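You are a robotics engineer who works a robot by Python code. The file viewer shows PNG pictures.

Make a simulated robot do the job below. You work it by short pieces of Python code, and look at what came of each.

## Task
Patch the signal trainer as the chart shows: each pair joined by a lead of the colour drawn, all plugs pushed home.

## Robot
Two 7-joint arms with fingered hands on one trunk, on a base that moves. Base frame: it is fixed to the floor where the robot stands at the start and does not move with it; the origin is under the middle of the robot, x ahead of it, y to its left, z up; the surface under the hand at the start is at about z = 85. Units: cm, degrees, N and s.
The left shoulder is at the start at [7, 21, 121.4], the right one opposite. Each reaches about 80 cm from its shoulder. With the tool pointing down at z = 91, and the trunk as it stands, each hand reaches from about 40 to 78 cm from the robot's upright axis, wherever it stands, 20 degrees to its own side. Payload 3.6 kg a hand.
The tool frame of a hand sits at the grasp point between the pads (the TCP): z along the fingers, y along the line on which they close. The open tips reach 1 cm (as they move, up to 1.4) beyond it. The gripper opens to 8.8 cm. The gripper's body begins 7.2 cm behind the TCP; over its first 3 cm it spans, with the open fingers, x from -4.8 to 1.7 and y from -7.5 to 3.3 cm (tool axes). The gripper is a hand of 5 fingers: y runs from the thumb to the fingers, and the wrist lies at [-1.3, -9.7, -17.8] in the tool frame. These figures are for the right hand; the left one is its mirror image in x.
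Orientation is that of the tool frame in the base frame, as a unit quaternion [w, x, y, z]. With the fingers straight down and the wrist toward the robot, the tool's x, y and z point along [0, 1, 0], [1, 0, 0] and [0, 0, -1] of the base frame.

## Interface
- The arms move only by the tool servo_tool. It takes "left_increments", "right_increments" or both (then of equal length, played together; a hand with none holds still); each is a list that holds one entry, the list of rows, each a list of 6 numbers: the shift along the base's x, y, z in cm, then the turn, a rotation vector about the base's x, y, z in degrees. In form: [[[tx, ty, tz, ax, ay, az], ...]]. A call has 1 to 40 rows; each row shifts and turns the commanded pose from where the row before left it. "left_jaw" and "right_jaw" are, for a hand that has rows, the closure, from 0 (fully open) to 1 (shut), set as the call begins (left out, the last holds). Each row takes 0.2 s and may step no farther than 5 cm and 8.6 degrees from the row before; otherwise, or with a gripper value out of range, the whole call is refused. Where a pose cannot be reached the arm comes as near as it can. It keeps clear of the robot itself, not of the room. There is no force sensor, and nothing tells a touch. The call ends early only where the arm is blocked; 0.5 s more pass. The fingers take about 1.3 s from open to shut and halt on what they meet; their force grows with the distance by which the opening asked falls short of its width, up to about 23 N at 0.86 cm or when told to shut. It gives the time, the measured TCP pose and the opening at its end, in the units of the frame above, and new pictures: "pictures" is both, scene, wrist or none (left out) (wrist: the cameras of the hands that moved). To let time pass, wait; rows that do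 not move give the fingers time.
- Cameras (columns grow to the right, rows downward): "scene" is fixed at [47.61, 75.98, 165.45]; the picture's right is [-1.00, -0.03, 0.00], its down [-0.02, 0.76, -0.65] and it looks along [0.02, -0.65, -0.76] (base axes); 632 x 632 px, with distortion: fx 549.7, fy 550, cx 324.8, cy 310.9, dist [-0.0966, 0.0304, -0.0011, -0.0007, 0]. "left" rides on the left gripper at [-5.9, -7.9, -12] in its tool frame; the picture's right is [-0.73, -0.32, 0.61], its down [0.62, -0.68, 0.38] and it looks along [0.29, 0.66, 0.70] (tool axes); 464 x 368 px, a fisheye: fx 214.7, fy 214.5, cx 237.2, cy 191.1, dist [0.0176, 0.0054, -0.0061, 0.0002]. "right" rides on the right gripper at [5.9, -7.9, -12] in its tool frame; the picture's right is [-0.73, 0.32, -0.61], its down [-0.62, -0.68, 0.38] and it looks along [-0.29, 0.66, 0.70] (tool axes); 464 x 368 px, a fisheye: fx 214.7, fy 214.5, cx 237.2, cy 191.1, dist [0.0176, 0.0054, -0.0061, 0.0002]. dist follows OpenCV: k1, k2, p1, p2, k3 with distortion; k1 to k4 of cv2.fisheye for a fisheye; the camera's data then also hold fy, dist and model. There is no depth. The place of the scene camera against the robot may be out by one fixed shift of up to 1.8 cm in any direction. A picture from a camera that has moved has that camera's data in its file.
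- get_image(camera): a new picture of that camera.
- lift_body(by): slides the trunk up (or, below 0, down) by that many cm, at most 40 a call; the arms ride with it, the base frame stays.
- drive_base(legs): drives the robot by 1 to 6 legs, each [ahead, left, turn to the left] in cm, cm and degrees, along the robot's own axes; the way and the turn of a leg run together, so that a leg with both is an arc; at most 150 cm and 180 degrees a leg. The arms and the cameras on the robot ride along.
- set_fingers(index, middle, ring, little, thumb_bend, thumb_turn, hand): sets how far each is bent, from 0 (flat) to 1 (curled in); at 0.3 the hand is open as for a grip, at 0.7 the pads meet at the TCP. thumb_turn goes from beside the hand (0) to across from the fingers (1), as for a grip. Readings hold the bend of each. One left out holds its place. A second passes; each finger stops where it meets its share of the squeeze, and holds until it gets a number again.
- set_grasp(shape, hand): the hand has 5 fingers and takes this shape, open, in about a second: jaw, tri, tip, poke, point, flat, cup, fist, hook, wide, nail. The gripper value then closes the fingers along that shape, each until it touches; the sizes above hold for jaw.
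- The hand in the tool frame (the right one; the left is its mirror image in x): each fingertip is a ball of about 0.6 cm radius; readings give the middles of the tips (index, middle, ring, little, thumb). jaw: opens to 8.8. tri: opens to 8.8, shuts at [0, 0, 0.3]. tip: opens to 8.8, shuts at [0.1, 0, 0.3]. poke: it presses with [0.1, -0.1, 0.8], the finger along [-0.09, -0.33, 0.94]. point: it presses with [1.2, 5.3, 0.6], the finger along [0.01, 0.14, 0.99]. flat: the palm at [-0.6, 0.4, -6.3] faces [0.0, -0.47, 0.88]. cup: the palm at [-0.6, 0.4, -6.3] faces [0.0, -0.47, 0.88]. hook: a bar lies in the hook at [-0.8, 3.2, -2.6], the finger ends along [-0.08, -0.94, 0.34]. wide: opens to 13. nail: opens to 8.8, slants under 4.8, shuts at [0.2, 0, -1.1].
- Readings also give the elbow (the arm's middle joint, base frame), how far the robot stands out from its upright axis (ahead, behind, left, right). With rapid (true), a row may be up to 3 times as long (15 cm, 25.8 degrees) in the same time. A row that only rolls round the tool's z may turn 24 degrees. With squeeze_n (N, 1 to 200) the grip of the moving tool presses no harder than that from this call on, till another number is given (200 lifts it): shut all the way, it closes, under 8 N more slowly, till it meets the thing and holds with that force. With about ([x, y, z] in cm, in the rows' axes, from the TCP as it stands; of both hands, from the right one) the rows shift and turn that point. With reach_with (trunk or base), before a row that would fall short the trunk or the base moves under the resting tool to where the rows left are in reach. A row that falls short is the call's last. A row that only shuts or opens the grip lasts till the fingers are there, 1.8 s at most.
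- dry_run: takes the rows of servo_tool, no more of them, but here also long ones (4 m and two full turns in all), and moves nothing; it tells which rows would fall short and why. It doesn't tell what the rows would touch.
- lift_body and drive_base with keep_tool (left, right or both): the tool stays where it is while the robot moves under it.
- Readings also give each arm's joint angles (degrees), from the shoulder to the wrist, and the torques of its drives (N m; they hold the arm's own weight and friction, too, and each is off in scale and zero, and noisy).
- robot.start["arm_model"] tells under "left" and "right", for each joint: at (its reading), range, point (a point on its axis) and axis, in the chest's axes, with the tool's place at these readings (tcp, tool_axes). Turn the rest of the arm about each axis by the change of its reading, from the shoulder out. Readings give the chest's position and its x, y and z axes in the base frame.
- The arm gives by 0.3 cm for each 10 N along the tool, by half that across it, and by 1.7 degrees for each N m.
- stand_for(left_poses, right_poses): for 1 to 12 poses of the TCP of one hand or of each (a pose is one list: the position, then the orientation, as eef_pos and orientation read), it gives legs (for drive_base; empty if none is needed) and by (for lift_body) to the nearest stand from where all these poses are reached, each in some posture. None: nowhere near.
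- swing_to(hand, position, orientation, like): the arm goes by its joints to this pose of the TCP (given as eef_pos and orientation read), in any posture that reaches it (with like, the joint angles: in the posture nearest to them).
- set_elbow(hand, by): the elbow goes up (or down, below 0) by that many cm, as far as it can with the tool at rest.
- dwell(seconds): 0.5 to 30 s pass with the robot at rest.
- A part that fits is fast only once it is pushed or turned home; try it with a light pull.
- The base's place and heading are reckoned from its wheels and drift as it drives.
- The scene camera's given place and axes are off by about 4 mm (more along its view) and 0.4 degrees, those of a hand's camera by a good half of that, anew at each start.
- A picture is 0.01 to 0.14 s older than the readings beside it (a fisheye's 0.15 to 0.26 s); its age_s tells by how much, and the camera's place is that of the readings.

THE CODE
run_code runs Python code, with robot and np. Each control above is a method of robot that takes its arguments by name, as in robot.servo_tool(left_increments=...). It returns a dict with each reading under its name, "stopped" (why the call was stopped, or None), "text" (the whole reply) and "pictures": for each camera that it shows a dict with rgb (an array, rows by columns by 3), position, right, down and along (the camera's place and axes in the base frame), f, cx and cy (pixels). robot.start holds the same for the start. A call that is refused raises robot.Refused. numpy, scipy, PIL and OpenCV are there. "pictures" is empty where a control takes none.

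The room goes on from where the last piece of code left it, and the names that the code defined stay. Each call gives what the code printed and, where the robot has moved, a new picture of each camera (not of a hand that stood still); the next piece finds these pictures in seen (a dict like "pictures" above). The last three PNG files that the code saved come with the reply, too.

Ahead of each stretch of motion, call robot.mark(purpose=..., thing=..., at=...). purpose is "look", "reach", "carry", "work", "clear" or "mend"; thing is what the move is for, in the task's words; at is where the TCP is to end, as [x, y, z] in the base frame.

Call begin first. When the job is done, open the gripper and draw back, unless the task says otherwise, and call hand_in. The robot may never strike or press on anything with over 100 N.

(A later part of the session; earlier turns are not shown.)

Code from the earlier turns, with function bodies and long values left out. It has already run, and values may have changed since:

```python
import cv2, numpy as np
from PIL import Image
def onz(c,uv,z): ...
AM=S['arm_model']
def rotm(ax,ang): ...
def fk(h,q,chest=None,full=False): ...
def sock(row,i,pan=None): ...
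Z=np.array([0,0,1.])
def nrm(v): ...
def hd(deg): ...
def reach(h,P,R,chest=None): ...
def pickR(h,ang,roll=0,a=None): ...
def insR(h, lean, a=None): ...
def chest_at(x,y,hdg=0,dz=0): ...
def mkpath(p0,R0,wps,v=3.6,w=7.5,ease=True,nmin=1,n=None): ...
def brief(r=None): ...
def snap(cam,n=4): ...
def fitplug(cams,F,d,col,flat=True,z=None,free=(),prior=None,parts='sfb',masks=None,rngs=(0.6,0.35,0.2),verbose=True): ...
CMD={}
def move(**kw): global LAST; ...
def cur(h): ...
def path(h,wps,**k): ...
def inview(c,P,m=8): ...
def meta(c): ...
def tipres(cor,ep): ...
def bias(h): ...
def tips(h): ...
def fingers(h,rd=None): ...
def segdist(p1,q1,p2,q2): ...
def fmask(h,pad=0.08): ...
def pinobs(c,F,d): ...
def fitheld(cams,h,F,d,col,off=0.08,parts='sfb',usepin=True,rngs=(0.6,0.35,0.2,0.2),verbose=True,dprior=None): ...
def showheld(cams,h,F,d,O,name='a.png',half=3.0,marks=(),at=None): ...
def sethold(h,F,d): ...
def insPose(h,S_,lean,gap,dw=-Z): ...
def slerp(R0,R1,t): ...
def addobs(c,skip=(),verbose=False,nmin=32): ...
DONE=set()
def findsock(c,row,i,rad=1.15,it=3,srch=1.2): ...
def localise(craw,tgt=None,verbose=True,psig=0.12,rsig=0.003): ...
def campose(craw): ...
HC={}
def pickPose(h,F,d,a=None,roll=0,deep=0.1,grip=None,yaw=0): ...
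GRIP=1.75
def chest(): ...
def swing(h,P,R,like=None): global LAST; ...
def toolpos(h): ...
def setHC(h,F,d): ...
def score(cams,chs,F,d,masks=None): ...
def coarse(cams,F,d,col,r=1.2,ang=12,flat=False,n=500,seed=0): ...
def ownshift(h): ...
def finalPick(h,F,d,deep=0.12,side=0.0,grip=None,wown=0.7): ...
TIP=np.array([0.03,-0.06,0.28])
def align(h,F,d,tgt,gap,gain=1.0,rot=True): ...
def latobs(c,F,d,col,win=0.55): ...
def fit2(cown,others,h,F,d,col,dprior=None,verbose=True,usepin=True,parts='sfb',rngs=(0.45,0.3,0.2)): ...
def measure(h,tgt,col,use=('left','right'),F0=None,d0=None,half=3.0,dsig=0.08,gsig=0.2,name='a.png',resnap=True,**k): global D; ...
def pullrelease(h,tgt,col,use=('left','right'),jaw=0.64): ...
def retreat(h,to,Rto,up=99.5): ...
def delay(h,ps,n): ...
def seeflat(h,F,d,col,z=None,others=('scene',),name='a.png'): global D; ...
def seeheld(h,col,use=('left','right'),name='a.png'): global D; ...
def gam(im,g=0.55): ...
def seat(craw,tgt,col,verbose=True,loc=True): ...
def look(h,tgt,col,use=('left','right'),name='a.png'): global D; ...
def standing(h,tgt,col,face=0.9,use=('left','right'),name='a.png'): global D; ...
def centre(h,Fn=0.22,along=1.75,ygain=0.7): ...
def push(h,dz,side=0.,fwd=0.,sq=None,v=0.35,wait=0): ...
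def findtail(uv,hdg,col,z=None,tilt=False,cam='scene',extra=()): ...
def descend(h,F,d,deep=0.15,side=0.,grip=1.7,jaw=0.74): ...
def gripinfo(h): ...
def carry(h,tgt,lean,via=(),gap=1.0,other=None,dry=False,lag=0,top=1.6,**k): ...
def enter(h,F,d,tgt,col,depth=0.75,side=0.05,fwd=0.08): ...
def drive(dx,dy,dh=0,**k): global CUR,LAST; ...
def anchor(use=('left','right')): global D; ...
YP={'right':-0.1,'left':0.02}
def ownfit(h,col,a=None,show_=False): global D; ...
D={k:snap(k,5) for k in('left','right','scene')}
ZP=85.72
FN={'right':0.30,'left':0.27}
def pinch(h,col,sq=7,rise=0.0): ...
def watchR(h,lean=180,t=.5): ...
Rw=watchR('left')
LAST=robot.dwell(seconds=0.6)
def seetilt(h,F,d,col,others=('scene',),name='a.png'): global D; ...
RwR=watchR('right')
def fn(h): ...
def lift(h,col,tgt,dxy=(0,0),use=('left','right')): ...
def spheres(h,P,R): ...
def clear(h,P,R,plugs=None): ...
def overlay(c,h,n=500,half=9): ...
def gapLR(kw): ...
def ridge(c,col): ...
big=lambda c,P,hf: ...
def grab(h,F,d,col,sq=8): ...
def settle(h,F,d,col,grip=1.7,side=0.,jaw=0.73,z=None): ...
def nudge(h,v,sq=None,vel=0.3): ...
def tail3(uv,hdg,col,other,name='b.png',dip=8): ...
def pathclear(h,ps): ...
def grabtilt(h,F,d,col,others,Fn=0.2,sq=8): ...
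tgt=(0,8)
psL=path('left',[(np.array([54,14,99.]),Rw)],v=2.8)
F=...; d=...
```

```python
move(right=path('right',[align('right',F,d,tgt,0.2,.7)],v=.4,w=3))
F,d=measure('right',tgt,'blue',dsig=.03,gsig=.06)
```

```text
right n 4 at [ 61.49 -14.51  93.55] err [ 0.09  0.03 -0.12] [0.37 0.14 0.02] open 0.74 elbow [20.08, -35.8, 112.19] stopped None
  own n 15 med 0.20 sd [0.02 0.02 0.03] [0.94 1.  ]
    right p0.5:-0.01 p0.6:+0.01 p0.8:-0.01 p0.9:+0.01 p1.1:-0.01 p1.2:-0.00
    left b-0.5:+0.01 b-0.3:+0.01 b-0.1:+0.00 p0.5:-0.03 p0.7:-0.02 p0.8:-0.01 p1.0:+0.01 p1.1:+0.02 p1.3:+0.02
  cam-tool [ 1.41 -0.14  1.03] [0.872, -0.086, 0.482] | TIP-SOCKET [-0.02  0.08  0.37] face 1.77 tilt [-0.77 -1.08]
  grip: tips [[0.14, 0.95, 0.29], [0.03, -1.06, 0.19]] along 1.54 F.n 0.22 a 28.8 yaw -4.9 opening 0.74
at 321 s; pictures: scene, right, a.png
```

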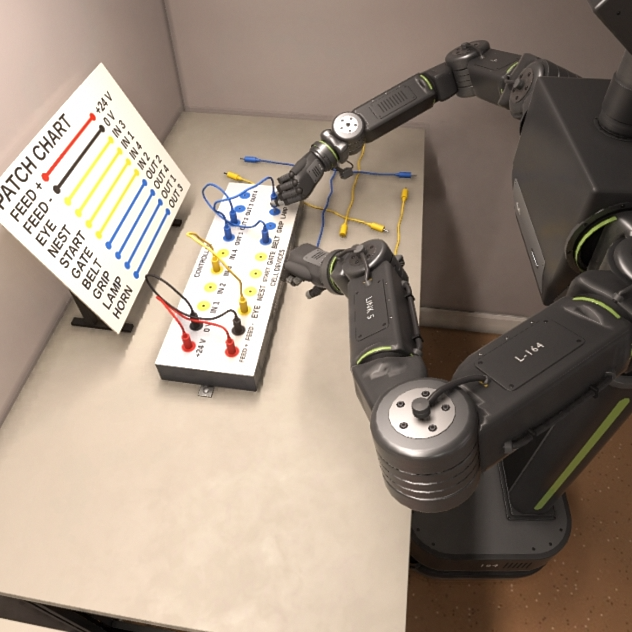

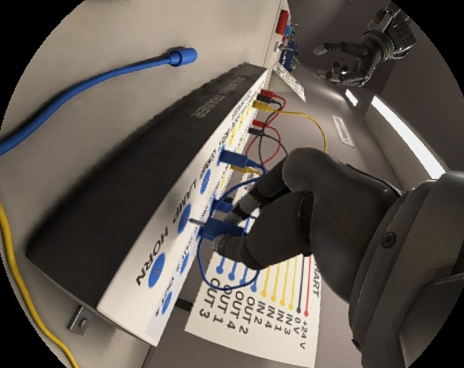

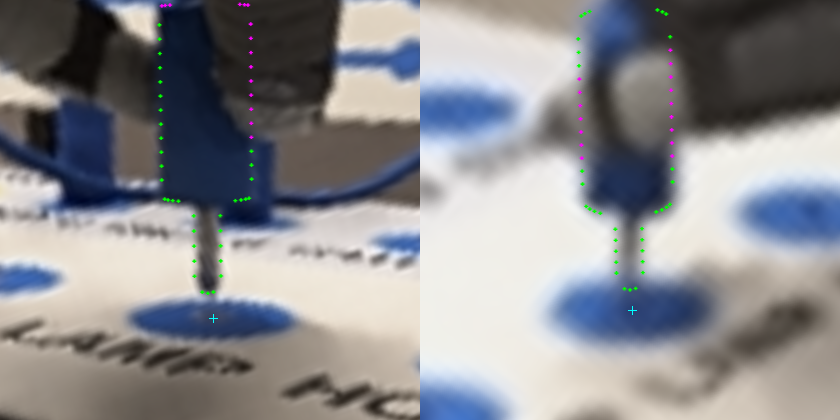

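```python
enter('right',F,d,tgt,'blue',depth=0.8,side=0.05,fwd=0.03)
```

```text
torques before [5.74, 10.74, 4.65, 2.19] tool [-0.2   0.13  3.51]
right n 5 at [ 61.43 -14.5   92.39] err [-0.01  0.17 -0.11] [ 0.27  0.04 -0.04] open 0.74 elbow [20.2, -35.36, 111.14] stopped None
  gap by top rim [(-0.5, 1.02, 15), (0.5, 0.66, 1)] view hdg 29
  gap by top rim [(-0.5, 0.66, 16), (0.5, 0.56, 2)] view hdg -58
  tips [[0.14, 0.95, 0.29], [0.01, -1.04, 0.25]] torques [2.72, 10.79, 3.08, 1.3] tips-socket [[-0.0, 1.15, 2.3], [-0.0, -0.84, 2.31]] tool [-0.2   0.19  2.51]
at 322 s; pictures: scene, right, a.png
```

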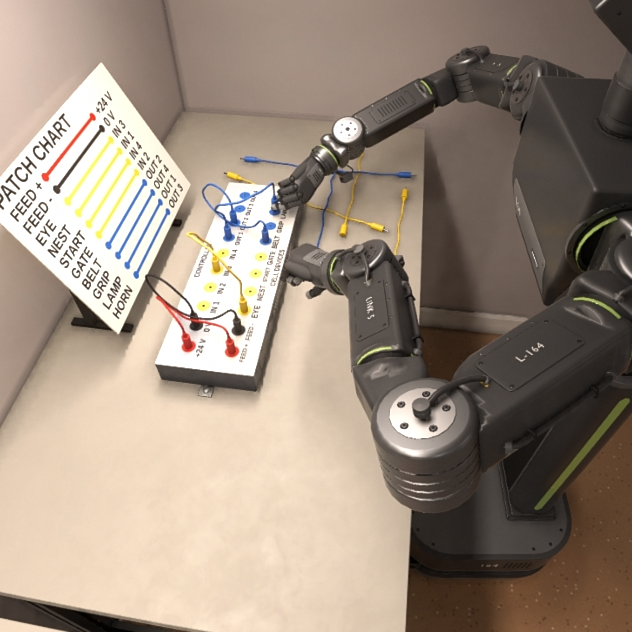

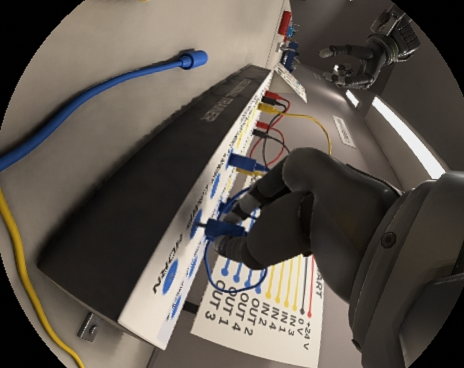

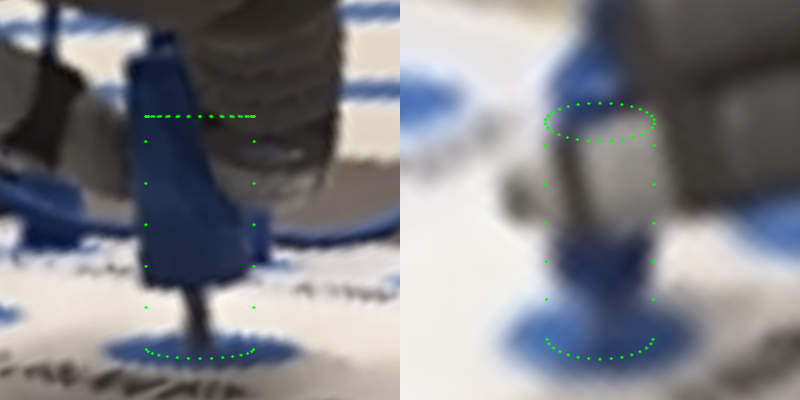

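```python
p,R=cur('right')
move(right=[(p+[.06,-.16,-.05],R)]+mkpath(p+[.06,-.16,-.05],R,[(p+[.14,-.5,-1.45],R)],v=.35),right_jaw=1.0,squeeze_n=200)
look('right',tgt,'blue')
```

```text
right n 7 at [ 61.42 -14.86  91.47] err [-0.16  0.31  0.42] [ 0.51 -0.13  0.23] open 0.5 elbow [20.08, -34.68, 109.5] stopped None
  gap by top rim [(-0.5, -0.12, 20), (0.5, -0.24, 0)] view hdg 30
  gap by top rim [(-0.5, -0.18, 11), (0.5, 0.8, 2)] view hdg -58
  tips [[0.14, 0.95, 0.29], [-0.06, -0.91, 0.18]] torques [-0.79, 12.07, -0.33, -1.78] tips-socket [[0.14, 0.92, 1.31], [0.13, -0.95, 1.41]] tool [-0.05 -0.04  1.51]
at 324 s; pictures: scene, right, a.png
```

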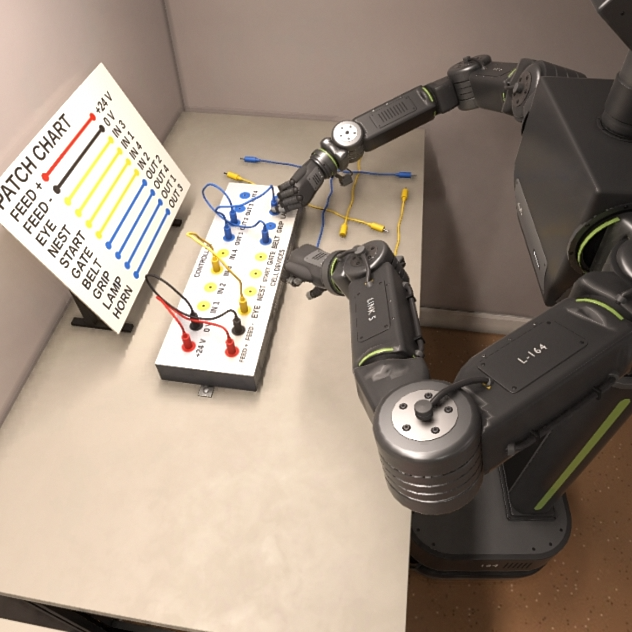

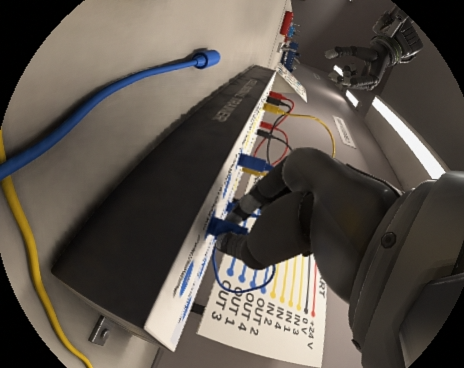

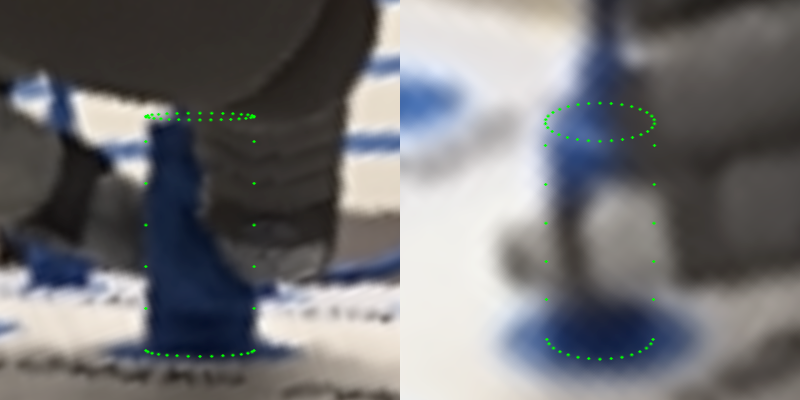

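```python
pullrelease('right',tgt,'blue'); DONE.add(tgt)
F3=lambda x,y:np.array([x,y,ZP])
def tests(bx,by,hdg,L):
    ch=chest_at(bx,by,hdg); o=[]
    for nm,h,(P,R) in L:
        q,e=reach(h,P,R,ch); rg=np.array(AM[h]['range']); m=np.minimum(q-rg[:,0],rg[:,1]-q)
        o.append('%s %s'%(nm,('X%.0f'%e if e>.3 else 'm%d(j%d)'%(m.min(),m.argmin()+1))))
    print((bx,by,hdg),' | '.join(o))
ins=lambda h,t,lean:(sock(*t)+[0,0,2],insR(h,lean,35))
L=[('Dfar','right',pickPose('right',F3(71.4,-39.8),hd(-4))),('f8','right',ins('right',(1,8),205)),('Dtail155','left',pickPose('left',F3(43,-29),hd(-155))),('Dtail145','left',pickPose('left',F3(43,-29),hd(-145))),('n9','left',ins('left',(0,9),186)),('Cl','right',pickPose('right',F3(52.9,-4.9),hd(84))),('f9','right',ins('right',(1,9),205)),('Ctail','left',pickPose('left',F3(52,-44),hd(-125))),('n7','left',ins('left',(0,7),176)),('Bl','right',pickPose('right',F3(47.1,-13.1),hd(82))),('f5','right',ins('right',(1,5),180)),('Btail','left',pickPose('left',F3(55,-26),hd(-122))),('n4','left',ins('left',(0,4),176))]
for b in [(5,-10,0),(5,-18,0),(5,-25,0),(8,-18,0),(8,-25,0),(8,-15,-12),(5,-15,-12)]: tests(*b,L)
```

```text
right n 4 at [ 61.49 -14.88  91.74] err [-0.01  0.07 -0.26] [0.31 0.29 0.13] open 0.66 elbow [19.55, -34.91, 110.34] stopped None
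 pull torques [5.55, 13.82, 5.78, 1.57]
right n 1 at [ 61.51 -14.83  91.79] err [ 0.01  0.12 -0.21] [0.22 0.14 0.06] open 3.19 elbow [19.62, -35.03, 110.07] stopped None
  gap by top rim [(-0.5, -0.08, 26), (0.5, 0.26, 27)] view hdg 30
  gap by top rim [(-0.5, 0.9, 10), (0.5, 0.8, 0)] view hdg -58
  tips [[0.0, 2.28, 0.34], [-0.02, -2.36, 0.32]] torques [5.14, 11.32, 4.84, 2.04] tips-socket [[0.26, 2.13, 1.7], [0.19, -2.5, 1.43]] tool [-0.07 -0.15  1.72]
(5, -10, 0) Dfar m13(j6) | f8 m22(j3) | Dtail155 m26(j2) | Dtail145 m30(j2) | n9 m33(j6) | Cl m25(j6) | f9 m22(j3) | Ctail X1 | n7 m42(j4) | Bl m19(j4) | f5 m35(j2) | Btail m30(j2) | n4 m42(j4)
(5, -18, 0) Dfar m8(j2) | f8 m22(j3) | Dtail155 m26(j6) | Dtail145 m31(j6) | n9 m37(j6) | Cl m23(j6) | f9 m23(j3) | Ctail m14(j2) | n7 m39(j4) | Bl m22(j6) | f5 m20(j2) | Btail m36(j6) | n4 m29(j3)
(5, -25, 0) Dfar m3(j2) | f8 m22(j3) | Dtail155 m25(j6) | Dtail145 m31(j6) | n9 m34(j4) | Cl m15(j2) | f9 m23(j3) | Ctail m27(j2) | n7 m39(j4) | Bl m20(j6) | f5 m3(j2) | Btail m37(j6) | n4 m22(j3)
(8, -18, 0) Dfar m7(j2) | f8 m25(j3) | Dtail155 m27(j6) | Dtail145 m31(j6) | n9 m32(j4) | Cl m22(j6) | f9 m25(j3) | Ctail m17(j2) | n7 m32(j4) | Bl m19(j4) | f5 m24(j2) | Btail m36(j6) | n4 m32(j3)
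(8, -25, 0) Dfar m3(j2) | f8 m27(j3) | Dtail155 m27(j6) | Dtail145 m33(j6) | n9 m28(j4) | Cl m17(j2) | f9 m27(j3) | Ctail m29(j2) | n7 m32(j4) | Bl m19(j6) | f5 m8(j2) | Btail m38(j6) | n4 m25(j3)
(8, -15, -12) Dfar m4(j2) | f8 m23(j3) | Dtail155 m32(j6) | Dtail145 m35(j6) | n9 m25(j4) | Cl m24(j2) | f9 m23(j3) | Ctail m25(j2) | n7 m23(j4) | Bl m23(j6) | f5 m10(j2) | Btail m38(j6) | n4 m29(j4)
(5, -15, -12) Dfar m4(j2) | f8 m20(j3) | Dtail155 m32(j6) | Dtail145 m35(j6) | n9 m31(j6) | Cl m22(j2) | f9 m21(j3) | Ctail m24(j2) | n7 m29(j4) | Bl m24(j6) | f5 m3(j2) | Btail m39(j6) | n4 m36(j4)
at 327 s; pictures: scene, right, a.png
```

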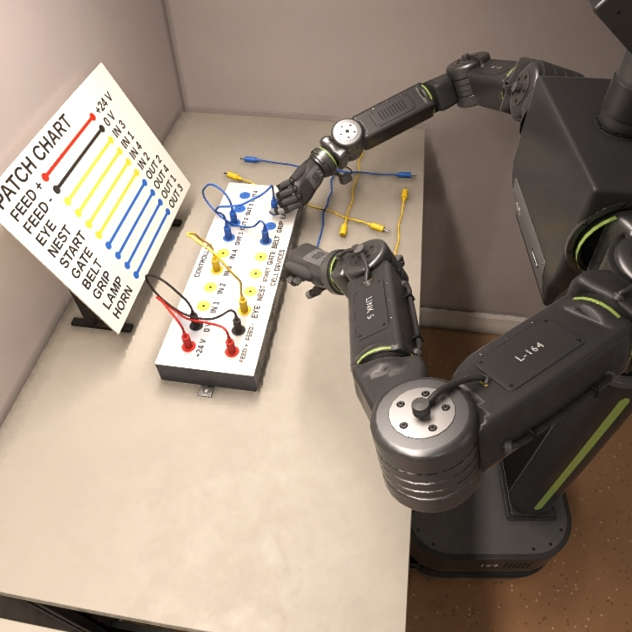

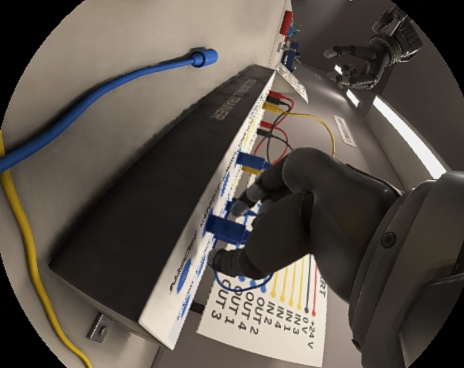

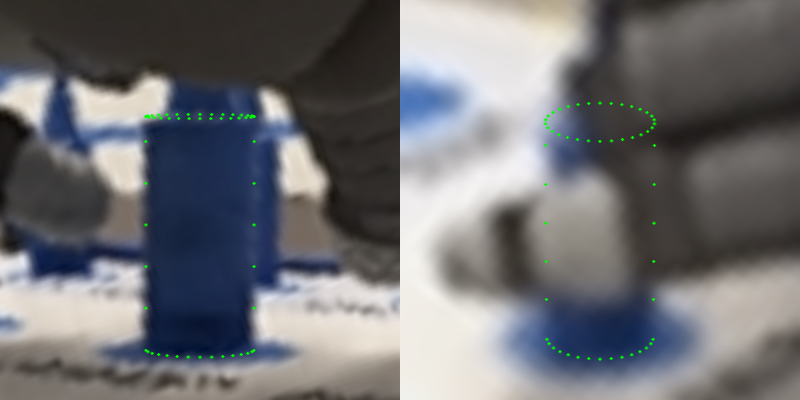

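```python
cs=localise(snap('scene',3))
print(onz(cs,[[440,329],[500,335],[550,340]],0)); print(onz(cs,[[185,111],[300,118],[424,127]],85.1))
Image.fromarray(cv2.resize(cs['rgb'][60:360,150:600],None,fx=2.6,fy=2.6,interpolation=cv2.INTER_CUBIC)).save('a.png')
print(LAST['stands out'])
```

```text
scene 7 sockets; own [0.02 0.06 0.02] [ 0.03 -0.01  0.03] rms 0.04 target []
[[  7.49 -55.8    0.  ]
 [-15.45 -53.42   0.  ]
 [-34.6  -51.43   0.  ]]
[[ 91.65 -64.36  85.1 ]
 [ 58.95 -60.99  85.1 ]
 [ 25.13 -57.6   85.1 ]]
[55.1, 26.7, 45.4, 56.4]
at 327 s; pictures: a.png
```

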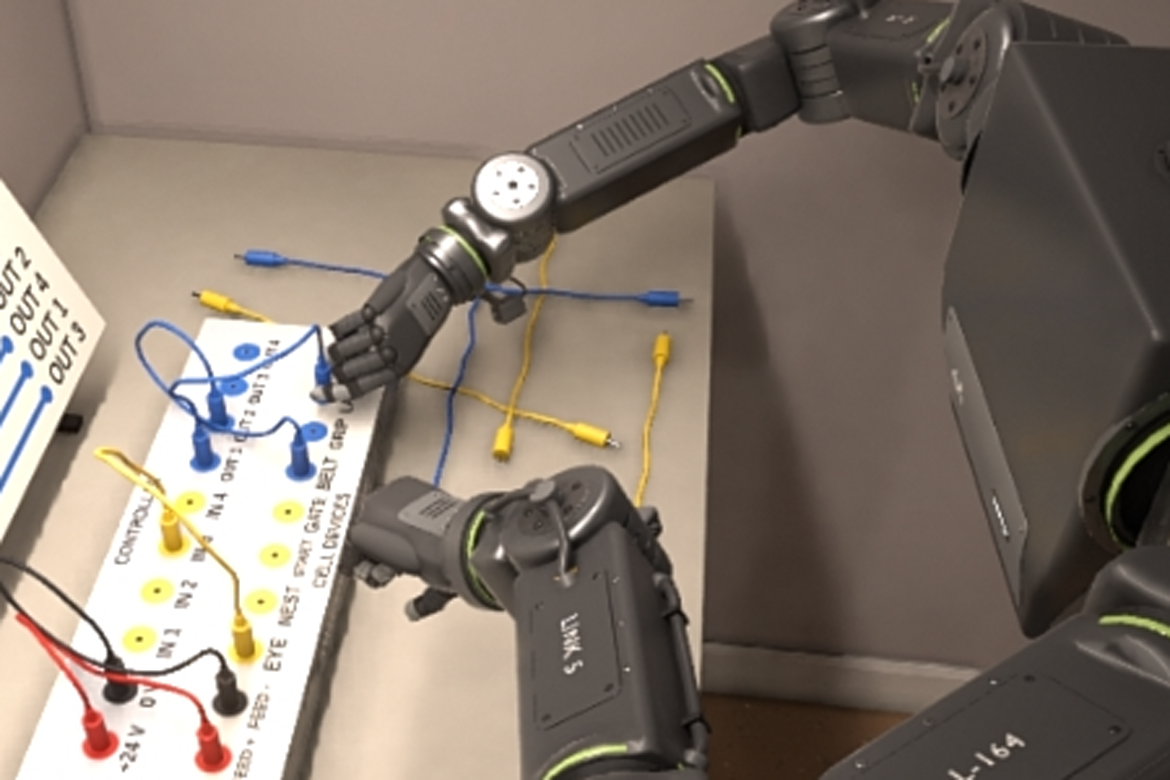

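```python
wall=lambda x:-55-0.105*x
def elbowworst(P,R,ch):
    Sh=ch[0]+rotm(Z,np.arctan2(ch[1][1,0],ch[1][0,0]))@np.array([6.4,-21,0]); W=P+R@[-1.3,-9.7,-17.8]; u=W-Sh; L_=np.linalg.norm(u); u/=L_
    a_=(UA**2-FA**2+L_**2)/2/L_; r=np.sqrt(max(UA**2-a_**2,0)); n=nrm([.105,1,0]); E=Sh+a_*u-r*nrm(n-u*(u@n))
    return E[1]-wall(E[0])-7.4
p_,r_,pts,axs=fk('right',np.array(LAST['right_joint angles']),chest(),True); print(pts.round(1)); UA=np.linalg.norm(pts[3]-pts[1]); FA=np.linalg.norm(pts[5]-pts[3]); print(UA,FA,LAST['right_elbow'])
def tests(bx,by,hdg,L):
    ch=chest_at(bx,by,hdg); o=[]
    for nm,h,(P,R) in L:
        q,e=reach(h,P,R,ch); rg=np.array(AM[h]['range']); m=np.minimum(q-rg[:,0],rg[:,1]-q)
        o.append('%s %s'%(nm,('X%.0f'%e if e>.3 else 'm%d(j%d)'%(m.min(),m.argmin()+1)))+(' w%.0f'%elbowworst(P,R,ch) if h=='right' else ''))
    print((bx,by,hdg),' | '.join(o))
L=[('Dfar','right',pickPose('right',F3(71.4,-39.8),hd(-4))),('f8','right',ins('right',(1,8),205)),('Dtail','left',pickPose('left',F3(43,-29),hd(-155))),('n9','left',ins('left',(0,9),182)),('Rw','right',(np.array([68,-40,97.]),rotm(Z,np.radians(-10))@RwR)),('Cl','right',pickPose('right',F3(52.9,-4.9),hd(84))),('f9','right',ins('right',(1,9),208)),('Ctail','left',pickPose('left',F3(49,-43),hd(-130))),('n7','left',ins('left',(0,7),176)),('Bl','right',pickPose('right',F3(47.1,-13.1),hd(82))),('f5','right',ins('right',(1,5),180)),('Btail','left',pickPose('left',F3(55,-26),hd(-122))),('n4','left',ins('left',(0,4),176))]
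for b in [(12,0,-25),(12,0,-15),(15,0,-20),(15,-3,-15),(12,-4,-20),(12,-4,-12),(16,2,-25)]: tests(*b,L)
```

```text
[[ 14.7   0.  121.6]
 [ 14.7  -6.8 121.6]
 [ 15.6 -15.4 118.5]
 [ 20.3 -34.9 110.2]
 [ 29.2 -33.4 106.5]
 [ 46.3 -25.1 101.2]
 [ 50.2 -21.7  99.2]]
30.8113296084711 29.264419671523306 [19.62, -35.03, 110.07]
(12, 0, -25) Dfar m10(j2) w12 | f8 m25(j3) w13 | Dtail m33(j6) | n9 m12(j6) | Rw m39(j6) w3 | Cl m28(j6) w8 | f9 m26(j3) w12 | Ctail m16(j2) | n7 m17(j4) | Bl m23(j4) w1 | f5 m21(j2) w20 | Btail m32(j6) | n4 m11(j4)
(12, 0, -15) Dfar m16(j2) w9 | f8 m25(j3) w10 | Dtail m30(j2) | n9 m17(j6) | Rw m42(j6) w1 | Cl m27(j4) w7 | f9 m26(j3) w8 | Ctail m3(j2) | n7 m25(j4) | Bl m16(j4) w1 | f5 m36(j2) w18 | Btail m32(j6) | n4 m17(j4)
(15, 0, -20) Dfar m14(j2) w9 | f8 m25(j3) w9 | Dtail m31(j6) | n9 m10(j6) | Rw m43(j6) w1 | Cl m25(j4) w7 | f9 m27(j3) w8 | Ctail m10(j2) | n7 m16(j4) | Bl m15(j4) w0 | f5 m33(j2) w17 | Btail m30(j6) | n4 m9(j4)
(15, -3, -15) Dfar m14(j6) w6 | f8 m25(j3) w6 | Dtail m30(j6) | n9 m13(j6) | Rw m47(j6) w-3 | Cl m23(j4) w6 | f9 m26(j3) w4 | Ctail m10(j2) | n7 m16(j4) | Bl m12(j4) w-1 | f5 m35(j2) w16 | Btail m30(j6) | n4 m11(j4)
(12, -4, -20) Dfar m10(j2) w8 | f8 m24(j3) w9 | Dtail m32(j6) | n9 m16(j6) | Rw m45(j6) w-2 | Cl m26(j6) w6 | f9 m26(j3) w7 | Ctail m17(j2) | n7 m17(j4) | Bl m19(j4) w-1 | f5 m23(j2) w18 | Btail m32(j6) | n4 m13(j4)
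(12, -4, -12) Dfar m14(j2) w6 | f8 m24(j3) w7 | Dtail m31(j6) | n9 m19(j6) | Rw m47(j6) w-3 | Cl m26(j6) w6 | f9 m25(j3) w5 | Ctail m8(j2) | n7 m22(j4) | Bl m14(j4) w-1 | f5 m35(j2) w16 | Btail m32(j6) | n4 m18(j4)
(16, 2, -25) Dfar m14(j2) w10 | f8 m26(j3) w11 | Dtail m31(j6) | n9 m6(j6) | Rw m39(j6) w3 | Cl m27(j4) w8 | f9 m28(j3) w10 | Ctail m11(j2) | n7 m14(j4) | Bl m17(j4) w2 | f5 m30(j2) w18 | Btail m29(j6) | n4 m5(j4)
at 327 s; pictures: none, as the robot has not moved
```

```python
p,R=cur('right'); Rk=pickR('right',-4)
psR=path('right',[(p+[-2.4,-.2,2.3],R),(np.array([57,-19,99.]),slerp(R,Rk,.15))],v=3.0)
if move(right=psR,dry=True):
    robot.mark(purpose="clear",thing="blue plug in LAMP",at=[57,-19,99]); move(right=psR)
    robot.mark(purpose="reach",thing="far plug of the third blue lead",at=[70,-40,86])
    drive(5.3,-13.7,-23,keep_tool='both'); print(LAST['stands out'],LAST['text'][:200])
```

```text
dry: 7 rows; every row is in reach
right n 7 at [ 56.98 -18.9   98.95] err [-0.02  0.1  -0.05] [0.15 0.07 0.01] open 3.24 elbow [11.11, -35.39, 109.89] stopped None
t 331.3 stopped None base [8.93, 7.57, -10.0] chest z 121.47
left [53.85, 14.32, 98.84] open 2.65 q [87.7, 70.3, -110.6, 142.5, 15.4, -45.1, 69.0] elbow [37.65, 52.54, 120.28]
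right [56.55, -18.99, 98.92] open 3.24 q [29.6, 69.6, -55.8, 123.1, 147.1, 11.4, -135.0] elbow [15.09, -43.06, 110.93]
[53.1, 26.7, 55.4, 56.2] time_s: 331.3
left_eef_pos: [53.85, 14.32, 98.84]
left_orientation: [0.142, 0.906, 0.385, 0.1]
left_opening: 2.65
left_shape: tip
left_bend: [0.56, 0.93, 0.95, 0.96, 0.57, 1.0]
left_fingertips: [[-0.0
at 331 s; pictures: scene, right, left
```

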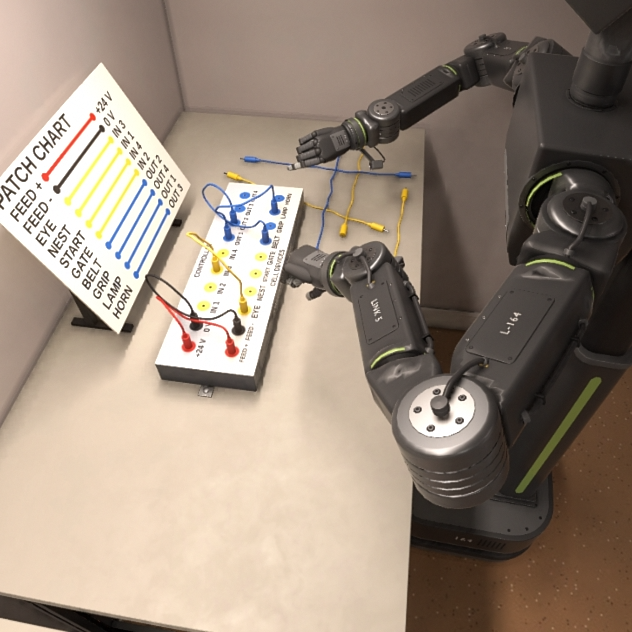

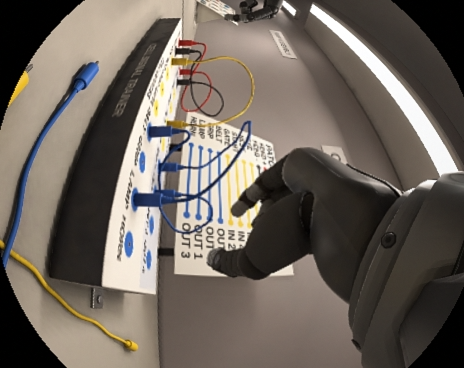

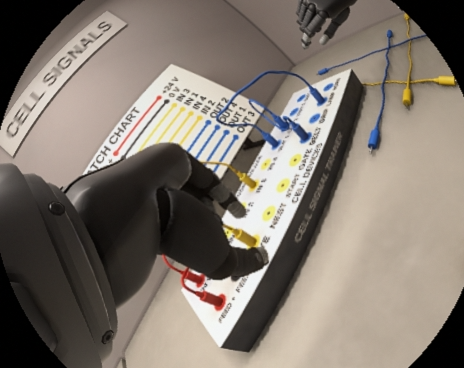

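```python
print([l for l in LAST['text'].split('\n') if 'short' in l or 'keep' in l or 'kept' in l])
F,d,im=findtail((250,159),-4,'blue'); FT,dT=F.copy(),d.copy()
Pk,Rk=pickPose('right',F,d,a=38); p,R=cur('right')
psR=path('right',[(np.array([62,-31,99.5]),slerp(R,Rk,.5)),(Pk+[-1,0,9],Rk)],v=3.6)
print(Pk,len(psR)); pathclear('right',psR[::2])
if move(right=psR,dry=True):
    move(right=psR); brief(); print(LAST['stands out'])
```

```text
['cut short: leg 1']
F [ 71.53 -40.27  85.72] d [0.999, -0.032, -0.0] hdg -1.8 {} n [38] med px [0.02] sd [0.03 0.06 0.  ] [2.24 0.17]
[ 69.58 -40.26  85.82] 22
[ 57.2 -19.1  99. ] panel 7.33 tT | table 9.00 tI tips 13.99 12.30 | plug 6.25 tI-(0, 8)
[ 58.1 -21.6  99.2] panel 7.30 tT | table 9.00 tI tips 14.49 12.27 | plug 7.73 tI-(0, 8)
[ 59.  -24.2  99.4] panel 7.45 tT | table 9.00 tI tips 14.85 12.21 | plug 9.88 tI-(0, 8)
[ 59.9 -26.7  99.5] panel 8.01 iT | table 9.00 tI tips 15.04 12.15 | plug 12.10 tT-(0, 8)
[ 61.  -29.   99.5] panel 8.71 iT | table 9.00 tI tips 15.09 12.13 | plug 13.49 iT-(0, 8)
[ 62.1 -31.1  99.5] panel 9.55 iT | table 9.00 tI tips 15.02 12.18 | plug 12.82 cam-(0, 8)
[ 63.2 -33.1  99.2] panel 10.33 iT | table 9.00 tI tips 14.60 12.06 | plug 12.50 cam-(0, 8)
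[ 64.4 -35.1  98.6] panel 10.99 iT | table 9.00 tI tips 13.67 11.60 | plug 13.09 cam-(0, 8)
[ 65.7 -36.9  97.5] panel 11.61 iT | table 9.00 tI tips 12.36 10.88 | plug 14.70 cam-(0, 8)
[ 67.1 -38.6  96.3] panel 12.28 iT | table 9.00 tI tips 10.77 9.98 | plug 15.71 wrist-(0, 8)
[ 68.3 -40.   95.1] panel 12.98 iT | table 9.00 tI tips 9.23 9.09 | plug 16.28 wrist-(0, 8)
dry: 22 rows; every row is in reach
right n 22 at [ 68.64 -40.46  94.7 ] err [ 0.06 -0.19 -0.12] [-0.16  0.3   0.11] open 3.24 elbow [29.58, -23.79, 98.12] stopped None
t 336.9 stopped None base [8.92, 7.58, -10.0] chest z 121.56
left [53.84, 14.33, 98.86] open 2.65 q [87.6, 70.4, -110.6, 142.6, 15.3, -45.2, 69.1] elbow [37.43, 52.41, 119.99]
right [68.02, -41.08, 94.7] open 3.24 q [33.2, 12.1, 1.7, 82.2, 159.7, 74.4, -91.8] elbow [29.58, -23.79, 98.12]
[68.1, 26.7, 55.4, 42.0]
at 337 s; pictures: scene, right
```

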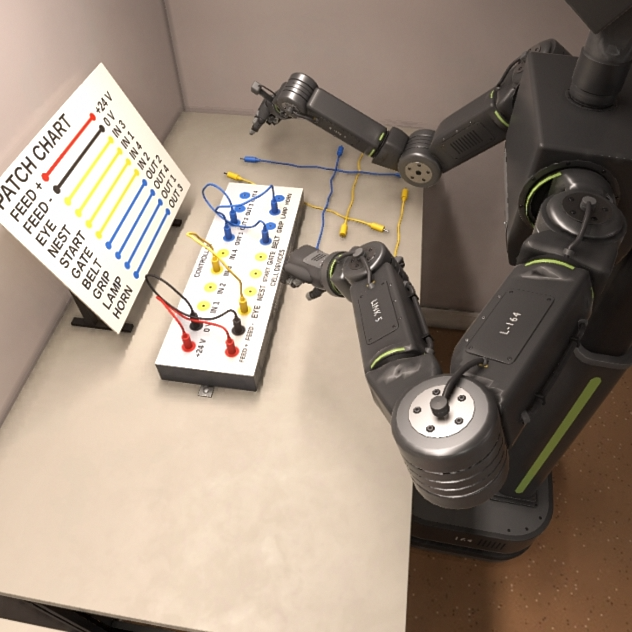

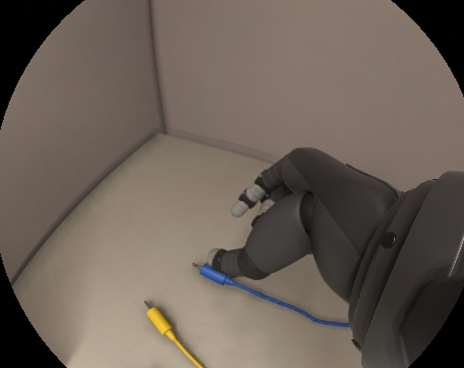

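```python
anchor()
LAST=robot.set_elbow(hand='right',by=10); CMD['right']=None; brief()
F,d,im=findtail((250,159),-3,'blue'); FT,dT=F.copy(),d.copy()
Pk,Rk=pickPose('right',F,d,a=38)
psR=path('right',[(Pk+[-.2,0,4.5],Rk),(Pk+[0,0,1.5],Rk)],v=2.5)
move(right=psR,dry=True)
```

```text
epoch [0.39 0.53] 0.22 [8] [[-0.07, -0.05, -0.04]]
t 338.3 stopped None base [8.92, 7.58, -10.0] chest z 121.44
left [53.85, 14.35, 98.81] open 2.65 q [87.8, 70.4, -110.6, 142.8, 15.6, -45.3, 68.9] elbow [37.39, 52.4, 119.7]
right [68.07, -41.04, 94.69] open 3.24 q [44.7, -17.1, 41.3, 82.3, 135.2, 56.3, -122.5] elbow [35.67, -11.23, 101.51]
F [ 71.52 -40.27  85.72] d [1.0, -0.029, -0.0] hdg -1.7 {} n [38] med px [0.02] sd [0.03 0.06 0.  ] [2.23 0.17]
dry: 5 rows; every row is in reach
at 338 s; pictures: scene
```

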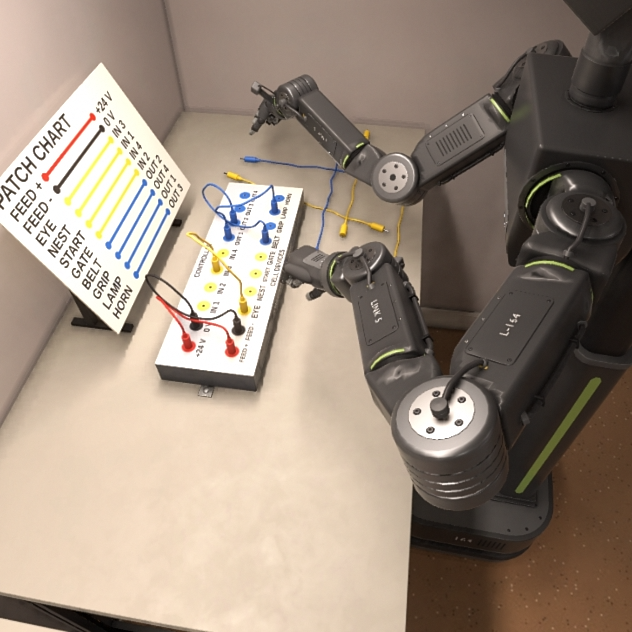

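```python
robot.mark(purpose="reach",thing="far plug of the third blue lead",at=Pk.tolist())
move(right=psR,right_jaw=.68); brief()
F,d=seeflat('right',FT,dT,'blue',others=('scene',))
```

```text
right n 5 at [ 69.56 -40.19  87.67] err [-0.01  0.08  0.35] [ 0.23 -0.29 -0.22] open 2.8 elbow [32.05, -15.02, 98.22] stopped None
t 339.9 stopped None base [8.92, 7.58, -10.0] chest z 121.48
left [53.84, 14.32, 98.82] open 2.65 q [87.7, 70.4, -110.6, 142.7, 15.4, -45.2, 69.0] elbow [37.57, 52.48, 120.07]
right [69.02, -40.73, 87.67] open 2.8 q [35.9, -7.4, 28.4, 71.3, 140.4, 52.2, -104.7] elbow [32.05, -15.02, 98.22]
F [ 71.47 -40.27  85.72] d [0.992, -0.122, -0.0] hdg -7.0 {} n [20] med px [0.1] sd [0.02 0.02 0.  ] [1.11 0.17]
  ownshift [-0.18 -0.16 -0.06] yaw off 5.1
at 340 s; pictures: scene, right, a.png
```

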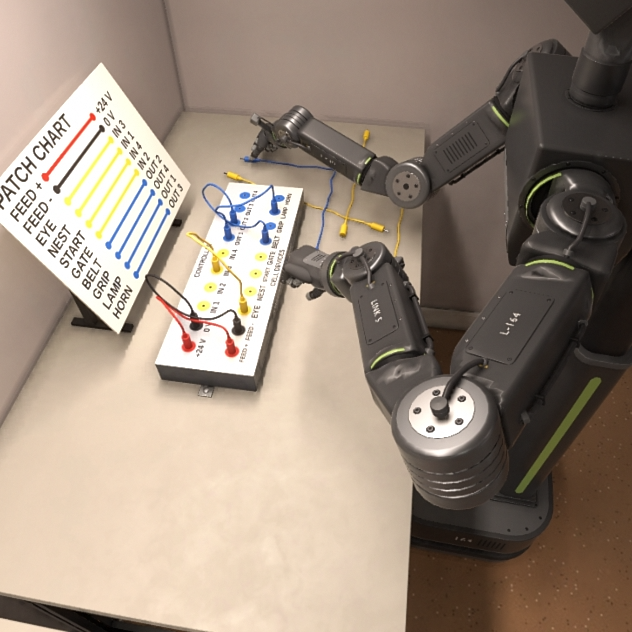

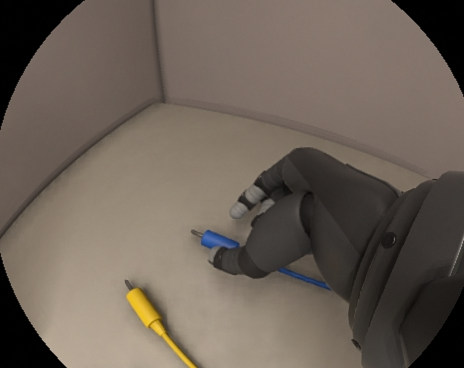

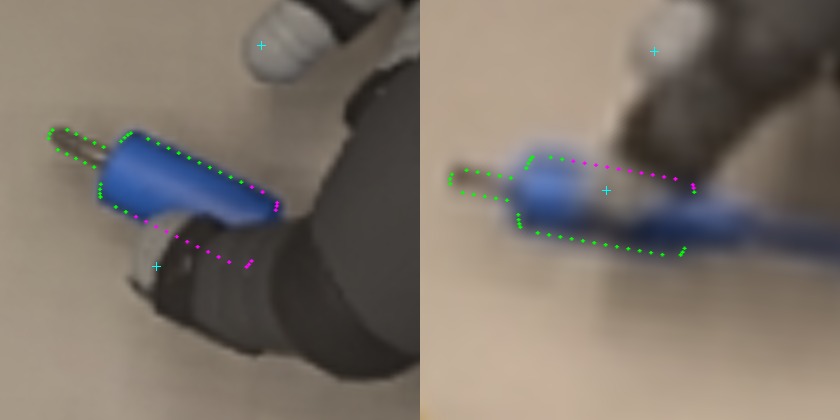

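```python
def settle(h,F,d,col,grip=1.7,side=0.,jaw=0.73,z=None):
    for it in range(3):
        p,R=campose(D[h]); up=nrm(Z-d*d[2]); Rc=cur(h)[1]
        if it==0:
            yw=np.arcsin(d@R[:,1])*np.sign(np.cross(d,R[:,1])@up)
            if abs(yw)>np.radians(2.5): dR=rotm(Z,-yw*.85); Rc=dR@Rc; R=dR@R; print('  turn %.1f'%np.degrees(-yw*.85),'left %.1f'%np.degrees(d@R[:,1]))
        want=F-(grip+0.2)*d+FN[h]*up-(YP[h]-side)*R[:,1]; v=want-p; rem=-(v@up)
        print('  settle',it,'to go',v,'rem %.2f'%rem)
        if it and -0.12<rem<0.09 and abs(v@R[:,1])<0.3: break
        if it==2: break
        q=cur(h)[0]+v+(0.0*up if it==0 else -0.08*np.sign(rem)*up)
        wp=[(np.r_[q[:2],cur(h)[0][2]-.4],Rc),(q,Rc)] if rem>0.8 else [(q,Rc)]
        move(**{h:path(h,wp,v=0.6),h+'_jaw':jaw})
        D[h]=snap(h,4); c=localise(D[h],verbose=False)
        F,d=fitplug([c],F,d,col,z=F[2],flat=abs(d[2])<.01,prior=None if abs(d[2])<.01 else (lambda F_,d_,dz=d[2]:[(d_[2]-dz)/.005]),rngs=(.35,.2,.2),masks=fmask(h),verbose=False)
    setHC(h,F,d); return F,d
R=campose(D['right'])[1]; yw=np.arcsin(d@R[:,1])*np.sign(np.cross(d,R[:,1])@Z); print(np.degrees(yw), np.degrees(d@(rotm(Z,-yw)@R)[:,1]))
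assert abs(d@(rotm(Z,-yw)@R)[:,1])<.01
F,d=settle('right',F,d,'blue'); gripinfo('right'); print(tips('right')[:,2],LAST['right_joint torques'])
showheld([localise(D['right'],verbose=False),localise(snap('scene',3),verbose=False)],'right',F,d,np.zeros((2,3)),half=3.5,marks=tips('right'),at=F-GRIP*d)
```

```text
-5.130840196177535 10.206827696199245
Traceback (most recent call last):
  File "code191", line 18, in <module>
    assert abs(d@(rotm(Z,-yw)@R)[:,1])<.01
           ^^^^^^^^^^^^^^^^^^^^^^^^^^^^^^^
AssertionError
at 340 s; pictures: none, as the robot has not moved
```

```python
def settle(h,F,d,col,grip=1.7,side=0.,jaw=0.73,z=None):
    for it in range(3):
        p,R=campose(D[h]); up=nrm(Z-d*d[2]); Rc=cur(h)[1]
        if it==0:
            yw=np.arcsin(d@R[:,1])*np.sign(np.cross(d,R[:,1])@up)
            if abs(yw)>np.radians(2.5): dR=rotm(Z,yw*.8); Rc=dR@Rc; R=dR@R; print('  turn %.1f'%np.degrees(yw*.8),'left %.1f'%np.degrees(d@R[:,1]))
        want=F-(grip+0.2)*d+FN[h]*up-(YP[h]-side)*R[:,1]; v=want-p; rem=-(v@up)
        print('  settle',it,'to go',v,'rem %.2f'%rem)
        if it and -0.12<rem<0.09 and abs(v@R[:,1])<0.3: break
        if it==2: break
        q=cur(h)[0]+v+(0.0*up if it==0 else -0.08*np.sign(rem)*up)
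        wp=[(np.r_[q[:2],cur(h)[0][2]-.4],Rc),(q,Rc)] if rem>0.8 else [(q,Rc)]
        move(**{h:path(h,wp,v=0.6),h+'_jaw':jaw})
        D[h]=snap(h,4); c=localise(D[h],verbose=False)
        F,d=fitplug([c],F,d,col,z=F[2],flat=abs(d[2])<.01,prior=None if abs(d[2])<.01 else (lambda F_,d_,dz=d[2]:[(d_[2]-dz)/.005]),rngs=(.35,.2,.2),masks=fmask(h),verbose=False)
    setHC(h,F,d); return F,d
F,d=settle('right',F,d,'blue'); gripinfo('right'); print(tips('right')[:,2],LAST['right_joint torques'])
showheld([localise(D['right'],verbose=False),localise(snap('scene',3),verbose=False)],'right',F,d,np.zeros((2,3)),half=3.5,marks=tips('right'),at=F-GRIP*d)
```

```text
turn -4.1 left 1.0
  settle 0 to go [ 0.19  0.2  -1.59] rem 1.59
right n 5 at [ 69.66 -39.99  85.97] err [-0.1   0.08  0.24] [ 0.09 -0.26 -0.29] open 2.4 elbow [31.54, -17.21, 97.74] stopped None
  settle 1 to go [-0.08 -0.03 -0.05] rem 0.05
  grip: tips [[0.01, 1.82, 0.32], [0.06, -1.87, 0.23]] along 1.63 F.n 0.35 a 38.1 yaw 1.2 opening 2.4
[85.72 85.83] [8.34, 0.91, -1.26, 3.09, -0.1, -0.03, -0.04]
at 341 s; pictures: scene, right, a.png
```

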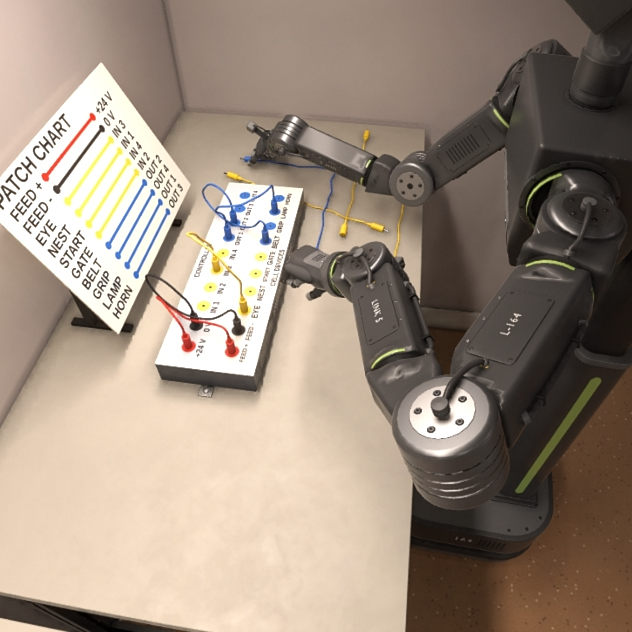

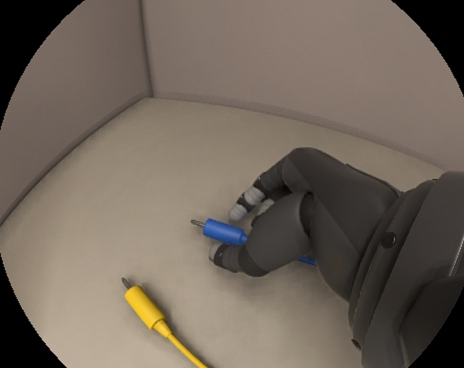

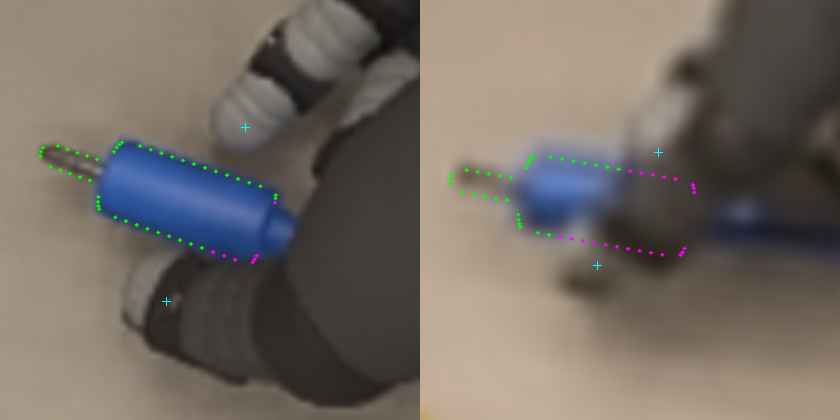

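```python
p,R=cur('right'); move(right=[(p+[0,0,-.15],R)])
F,d=pinch('right','blue',sq=8)
tgt=(1,8)
if 0.05<fn('right')<0.45:
    F,d=lift('right','blue',tgt,(-0.8,0.5),use=('right','scene'))
```

```text
right n 1 at [ 69.66 -39.97  85.97] err [-0.1   0.1   0.39] [ 0.04 -0.36 -0.18] open 2.42 elbow [31.54, -17.35, 97.74] stopped None
right n 1 at [ 69.69 -40.06  86.11] err [-0.07  0.01  0.53] [-0.06 -0.25 -0.22] open 0.54 elbow [31.22, -17.73, 97.72] stopped None
  grip: tips [[0.07, 1.19, 0.48], [0.01, -1.13, 0.3]] along 1.52 F.n 0.14 a 38.1 yaw 1.3 opening 0.54
right n 7 at [ 68.77 -39.55  90.25] err [-0.19  0.02  0.17] [ 0.27 -0.12 -0.1 ] open 0.67 elbow [30.97, -18.18, 97.43] stopped None
  F [ 70.52 -39.8   90.03] cam-tool [1.15 0.01 1.36] [0.683, 0.09, 0.725]
  grip: tips [[0.09, 1.06, 0.32], [0.07, -1.17, 0.22]] along 1.53 F.n 0.11 a 46.5 yaw 5.2 opening 0.67
at 345 s; pictures: scene, right, a.png
```

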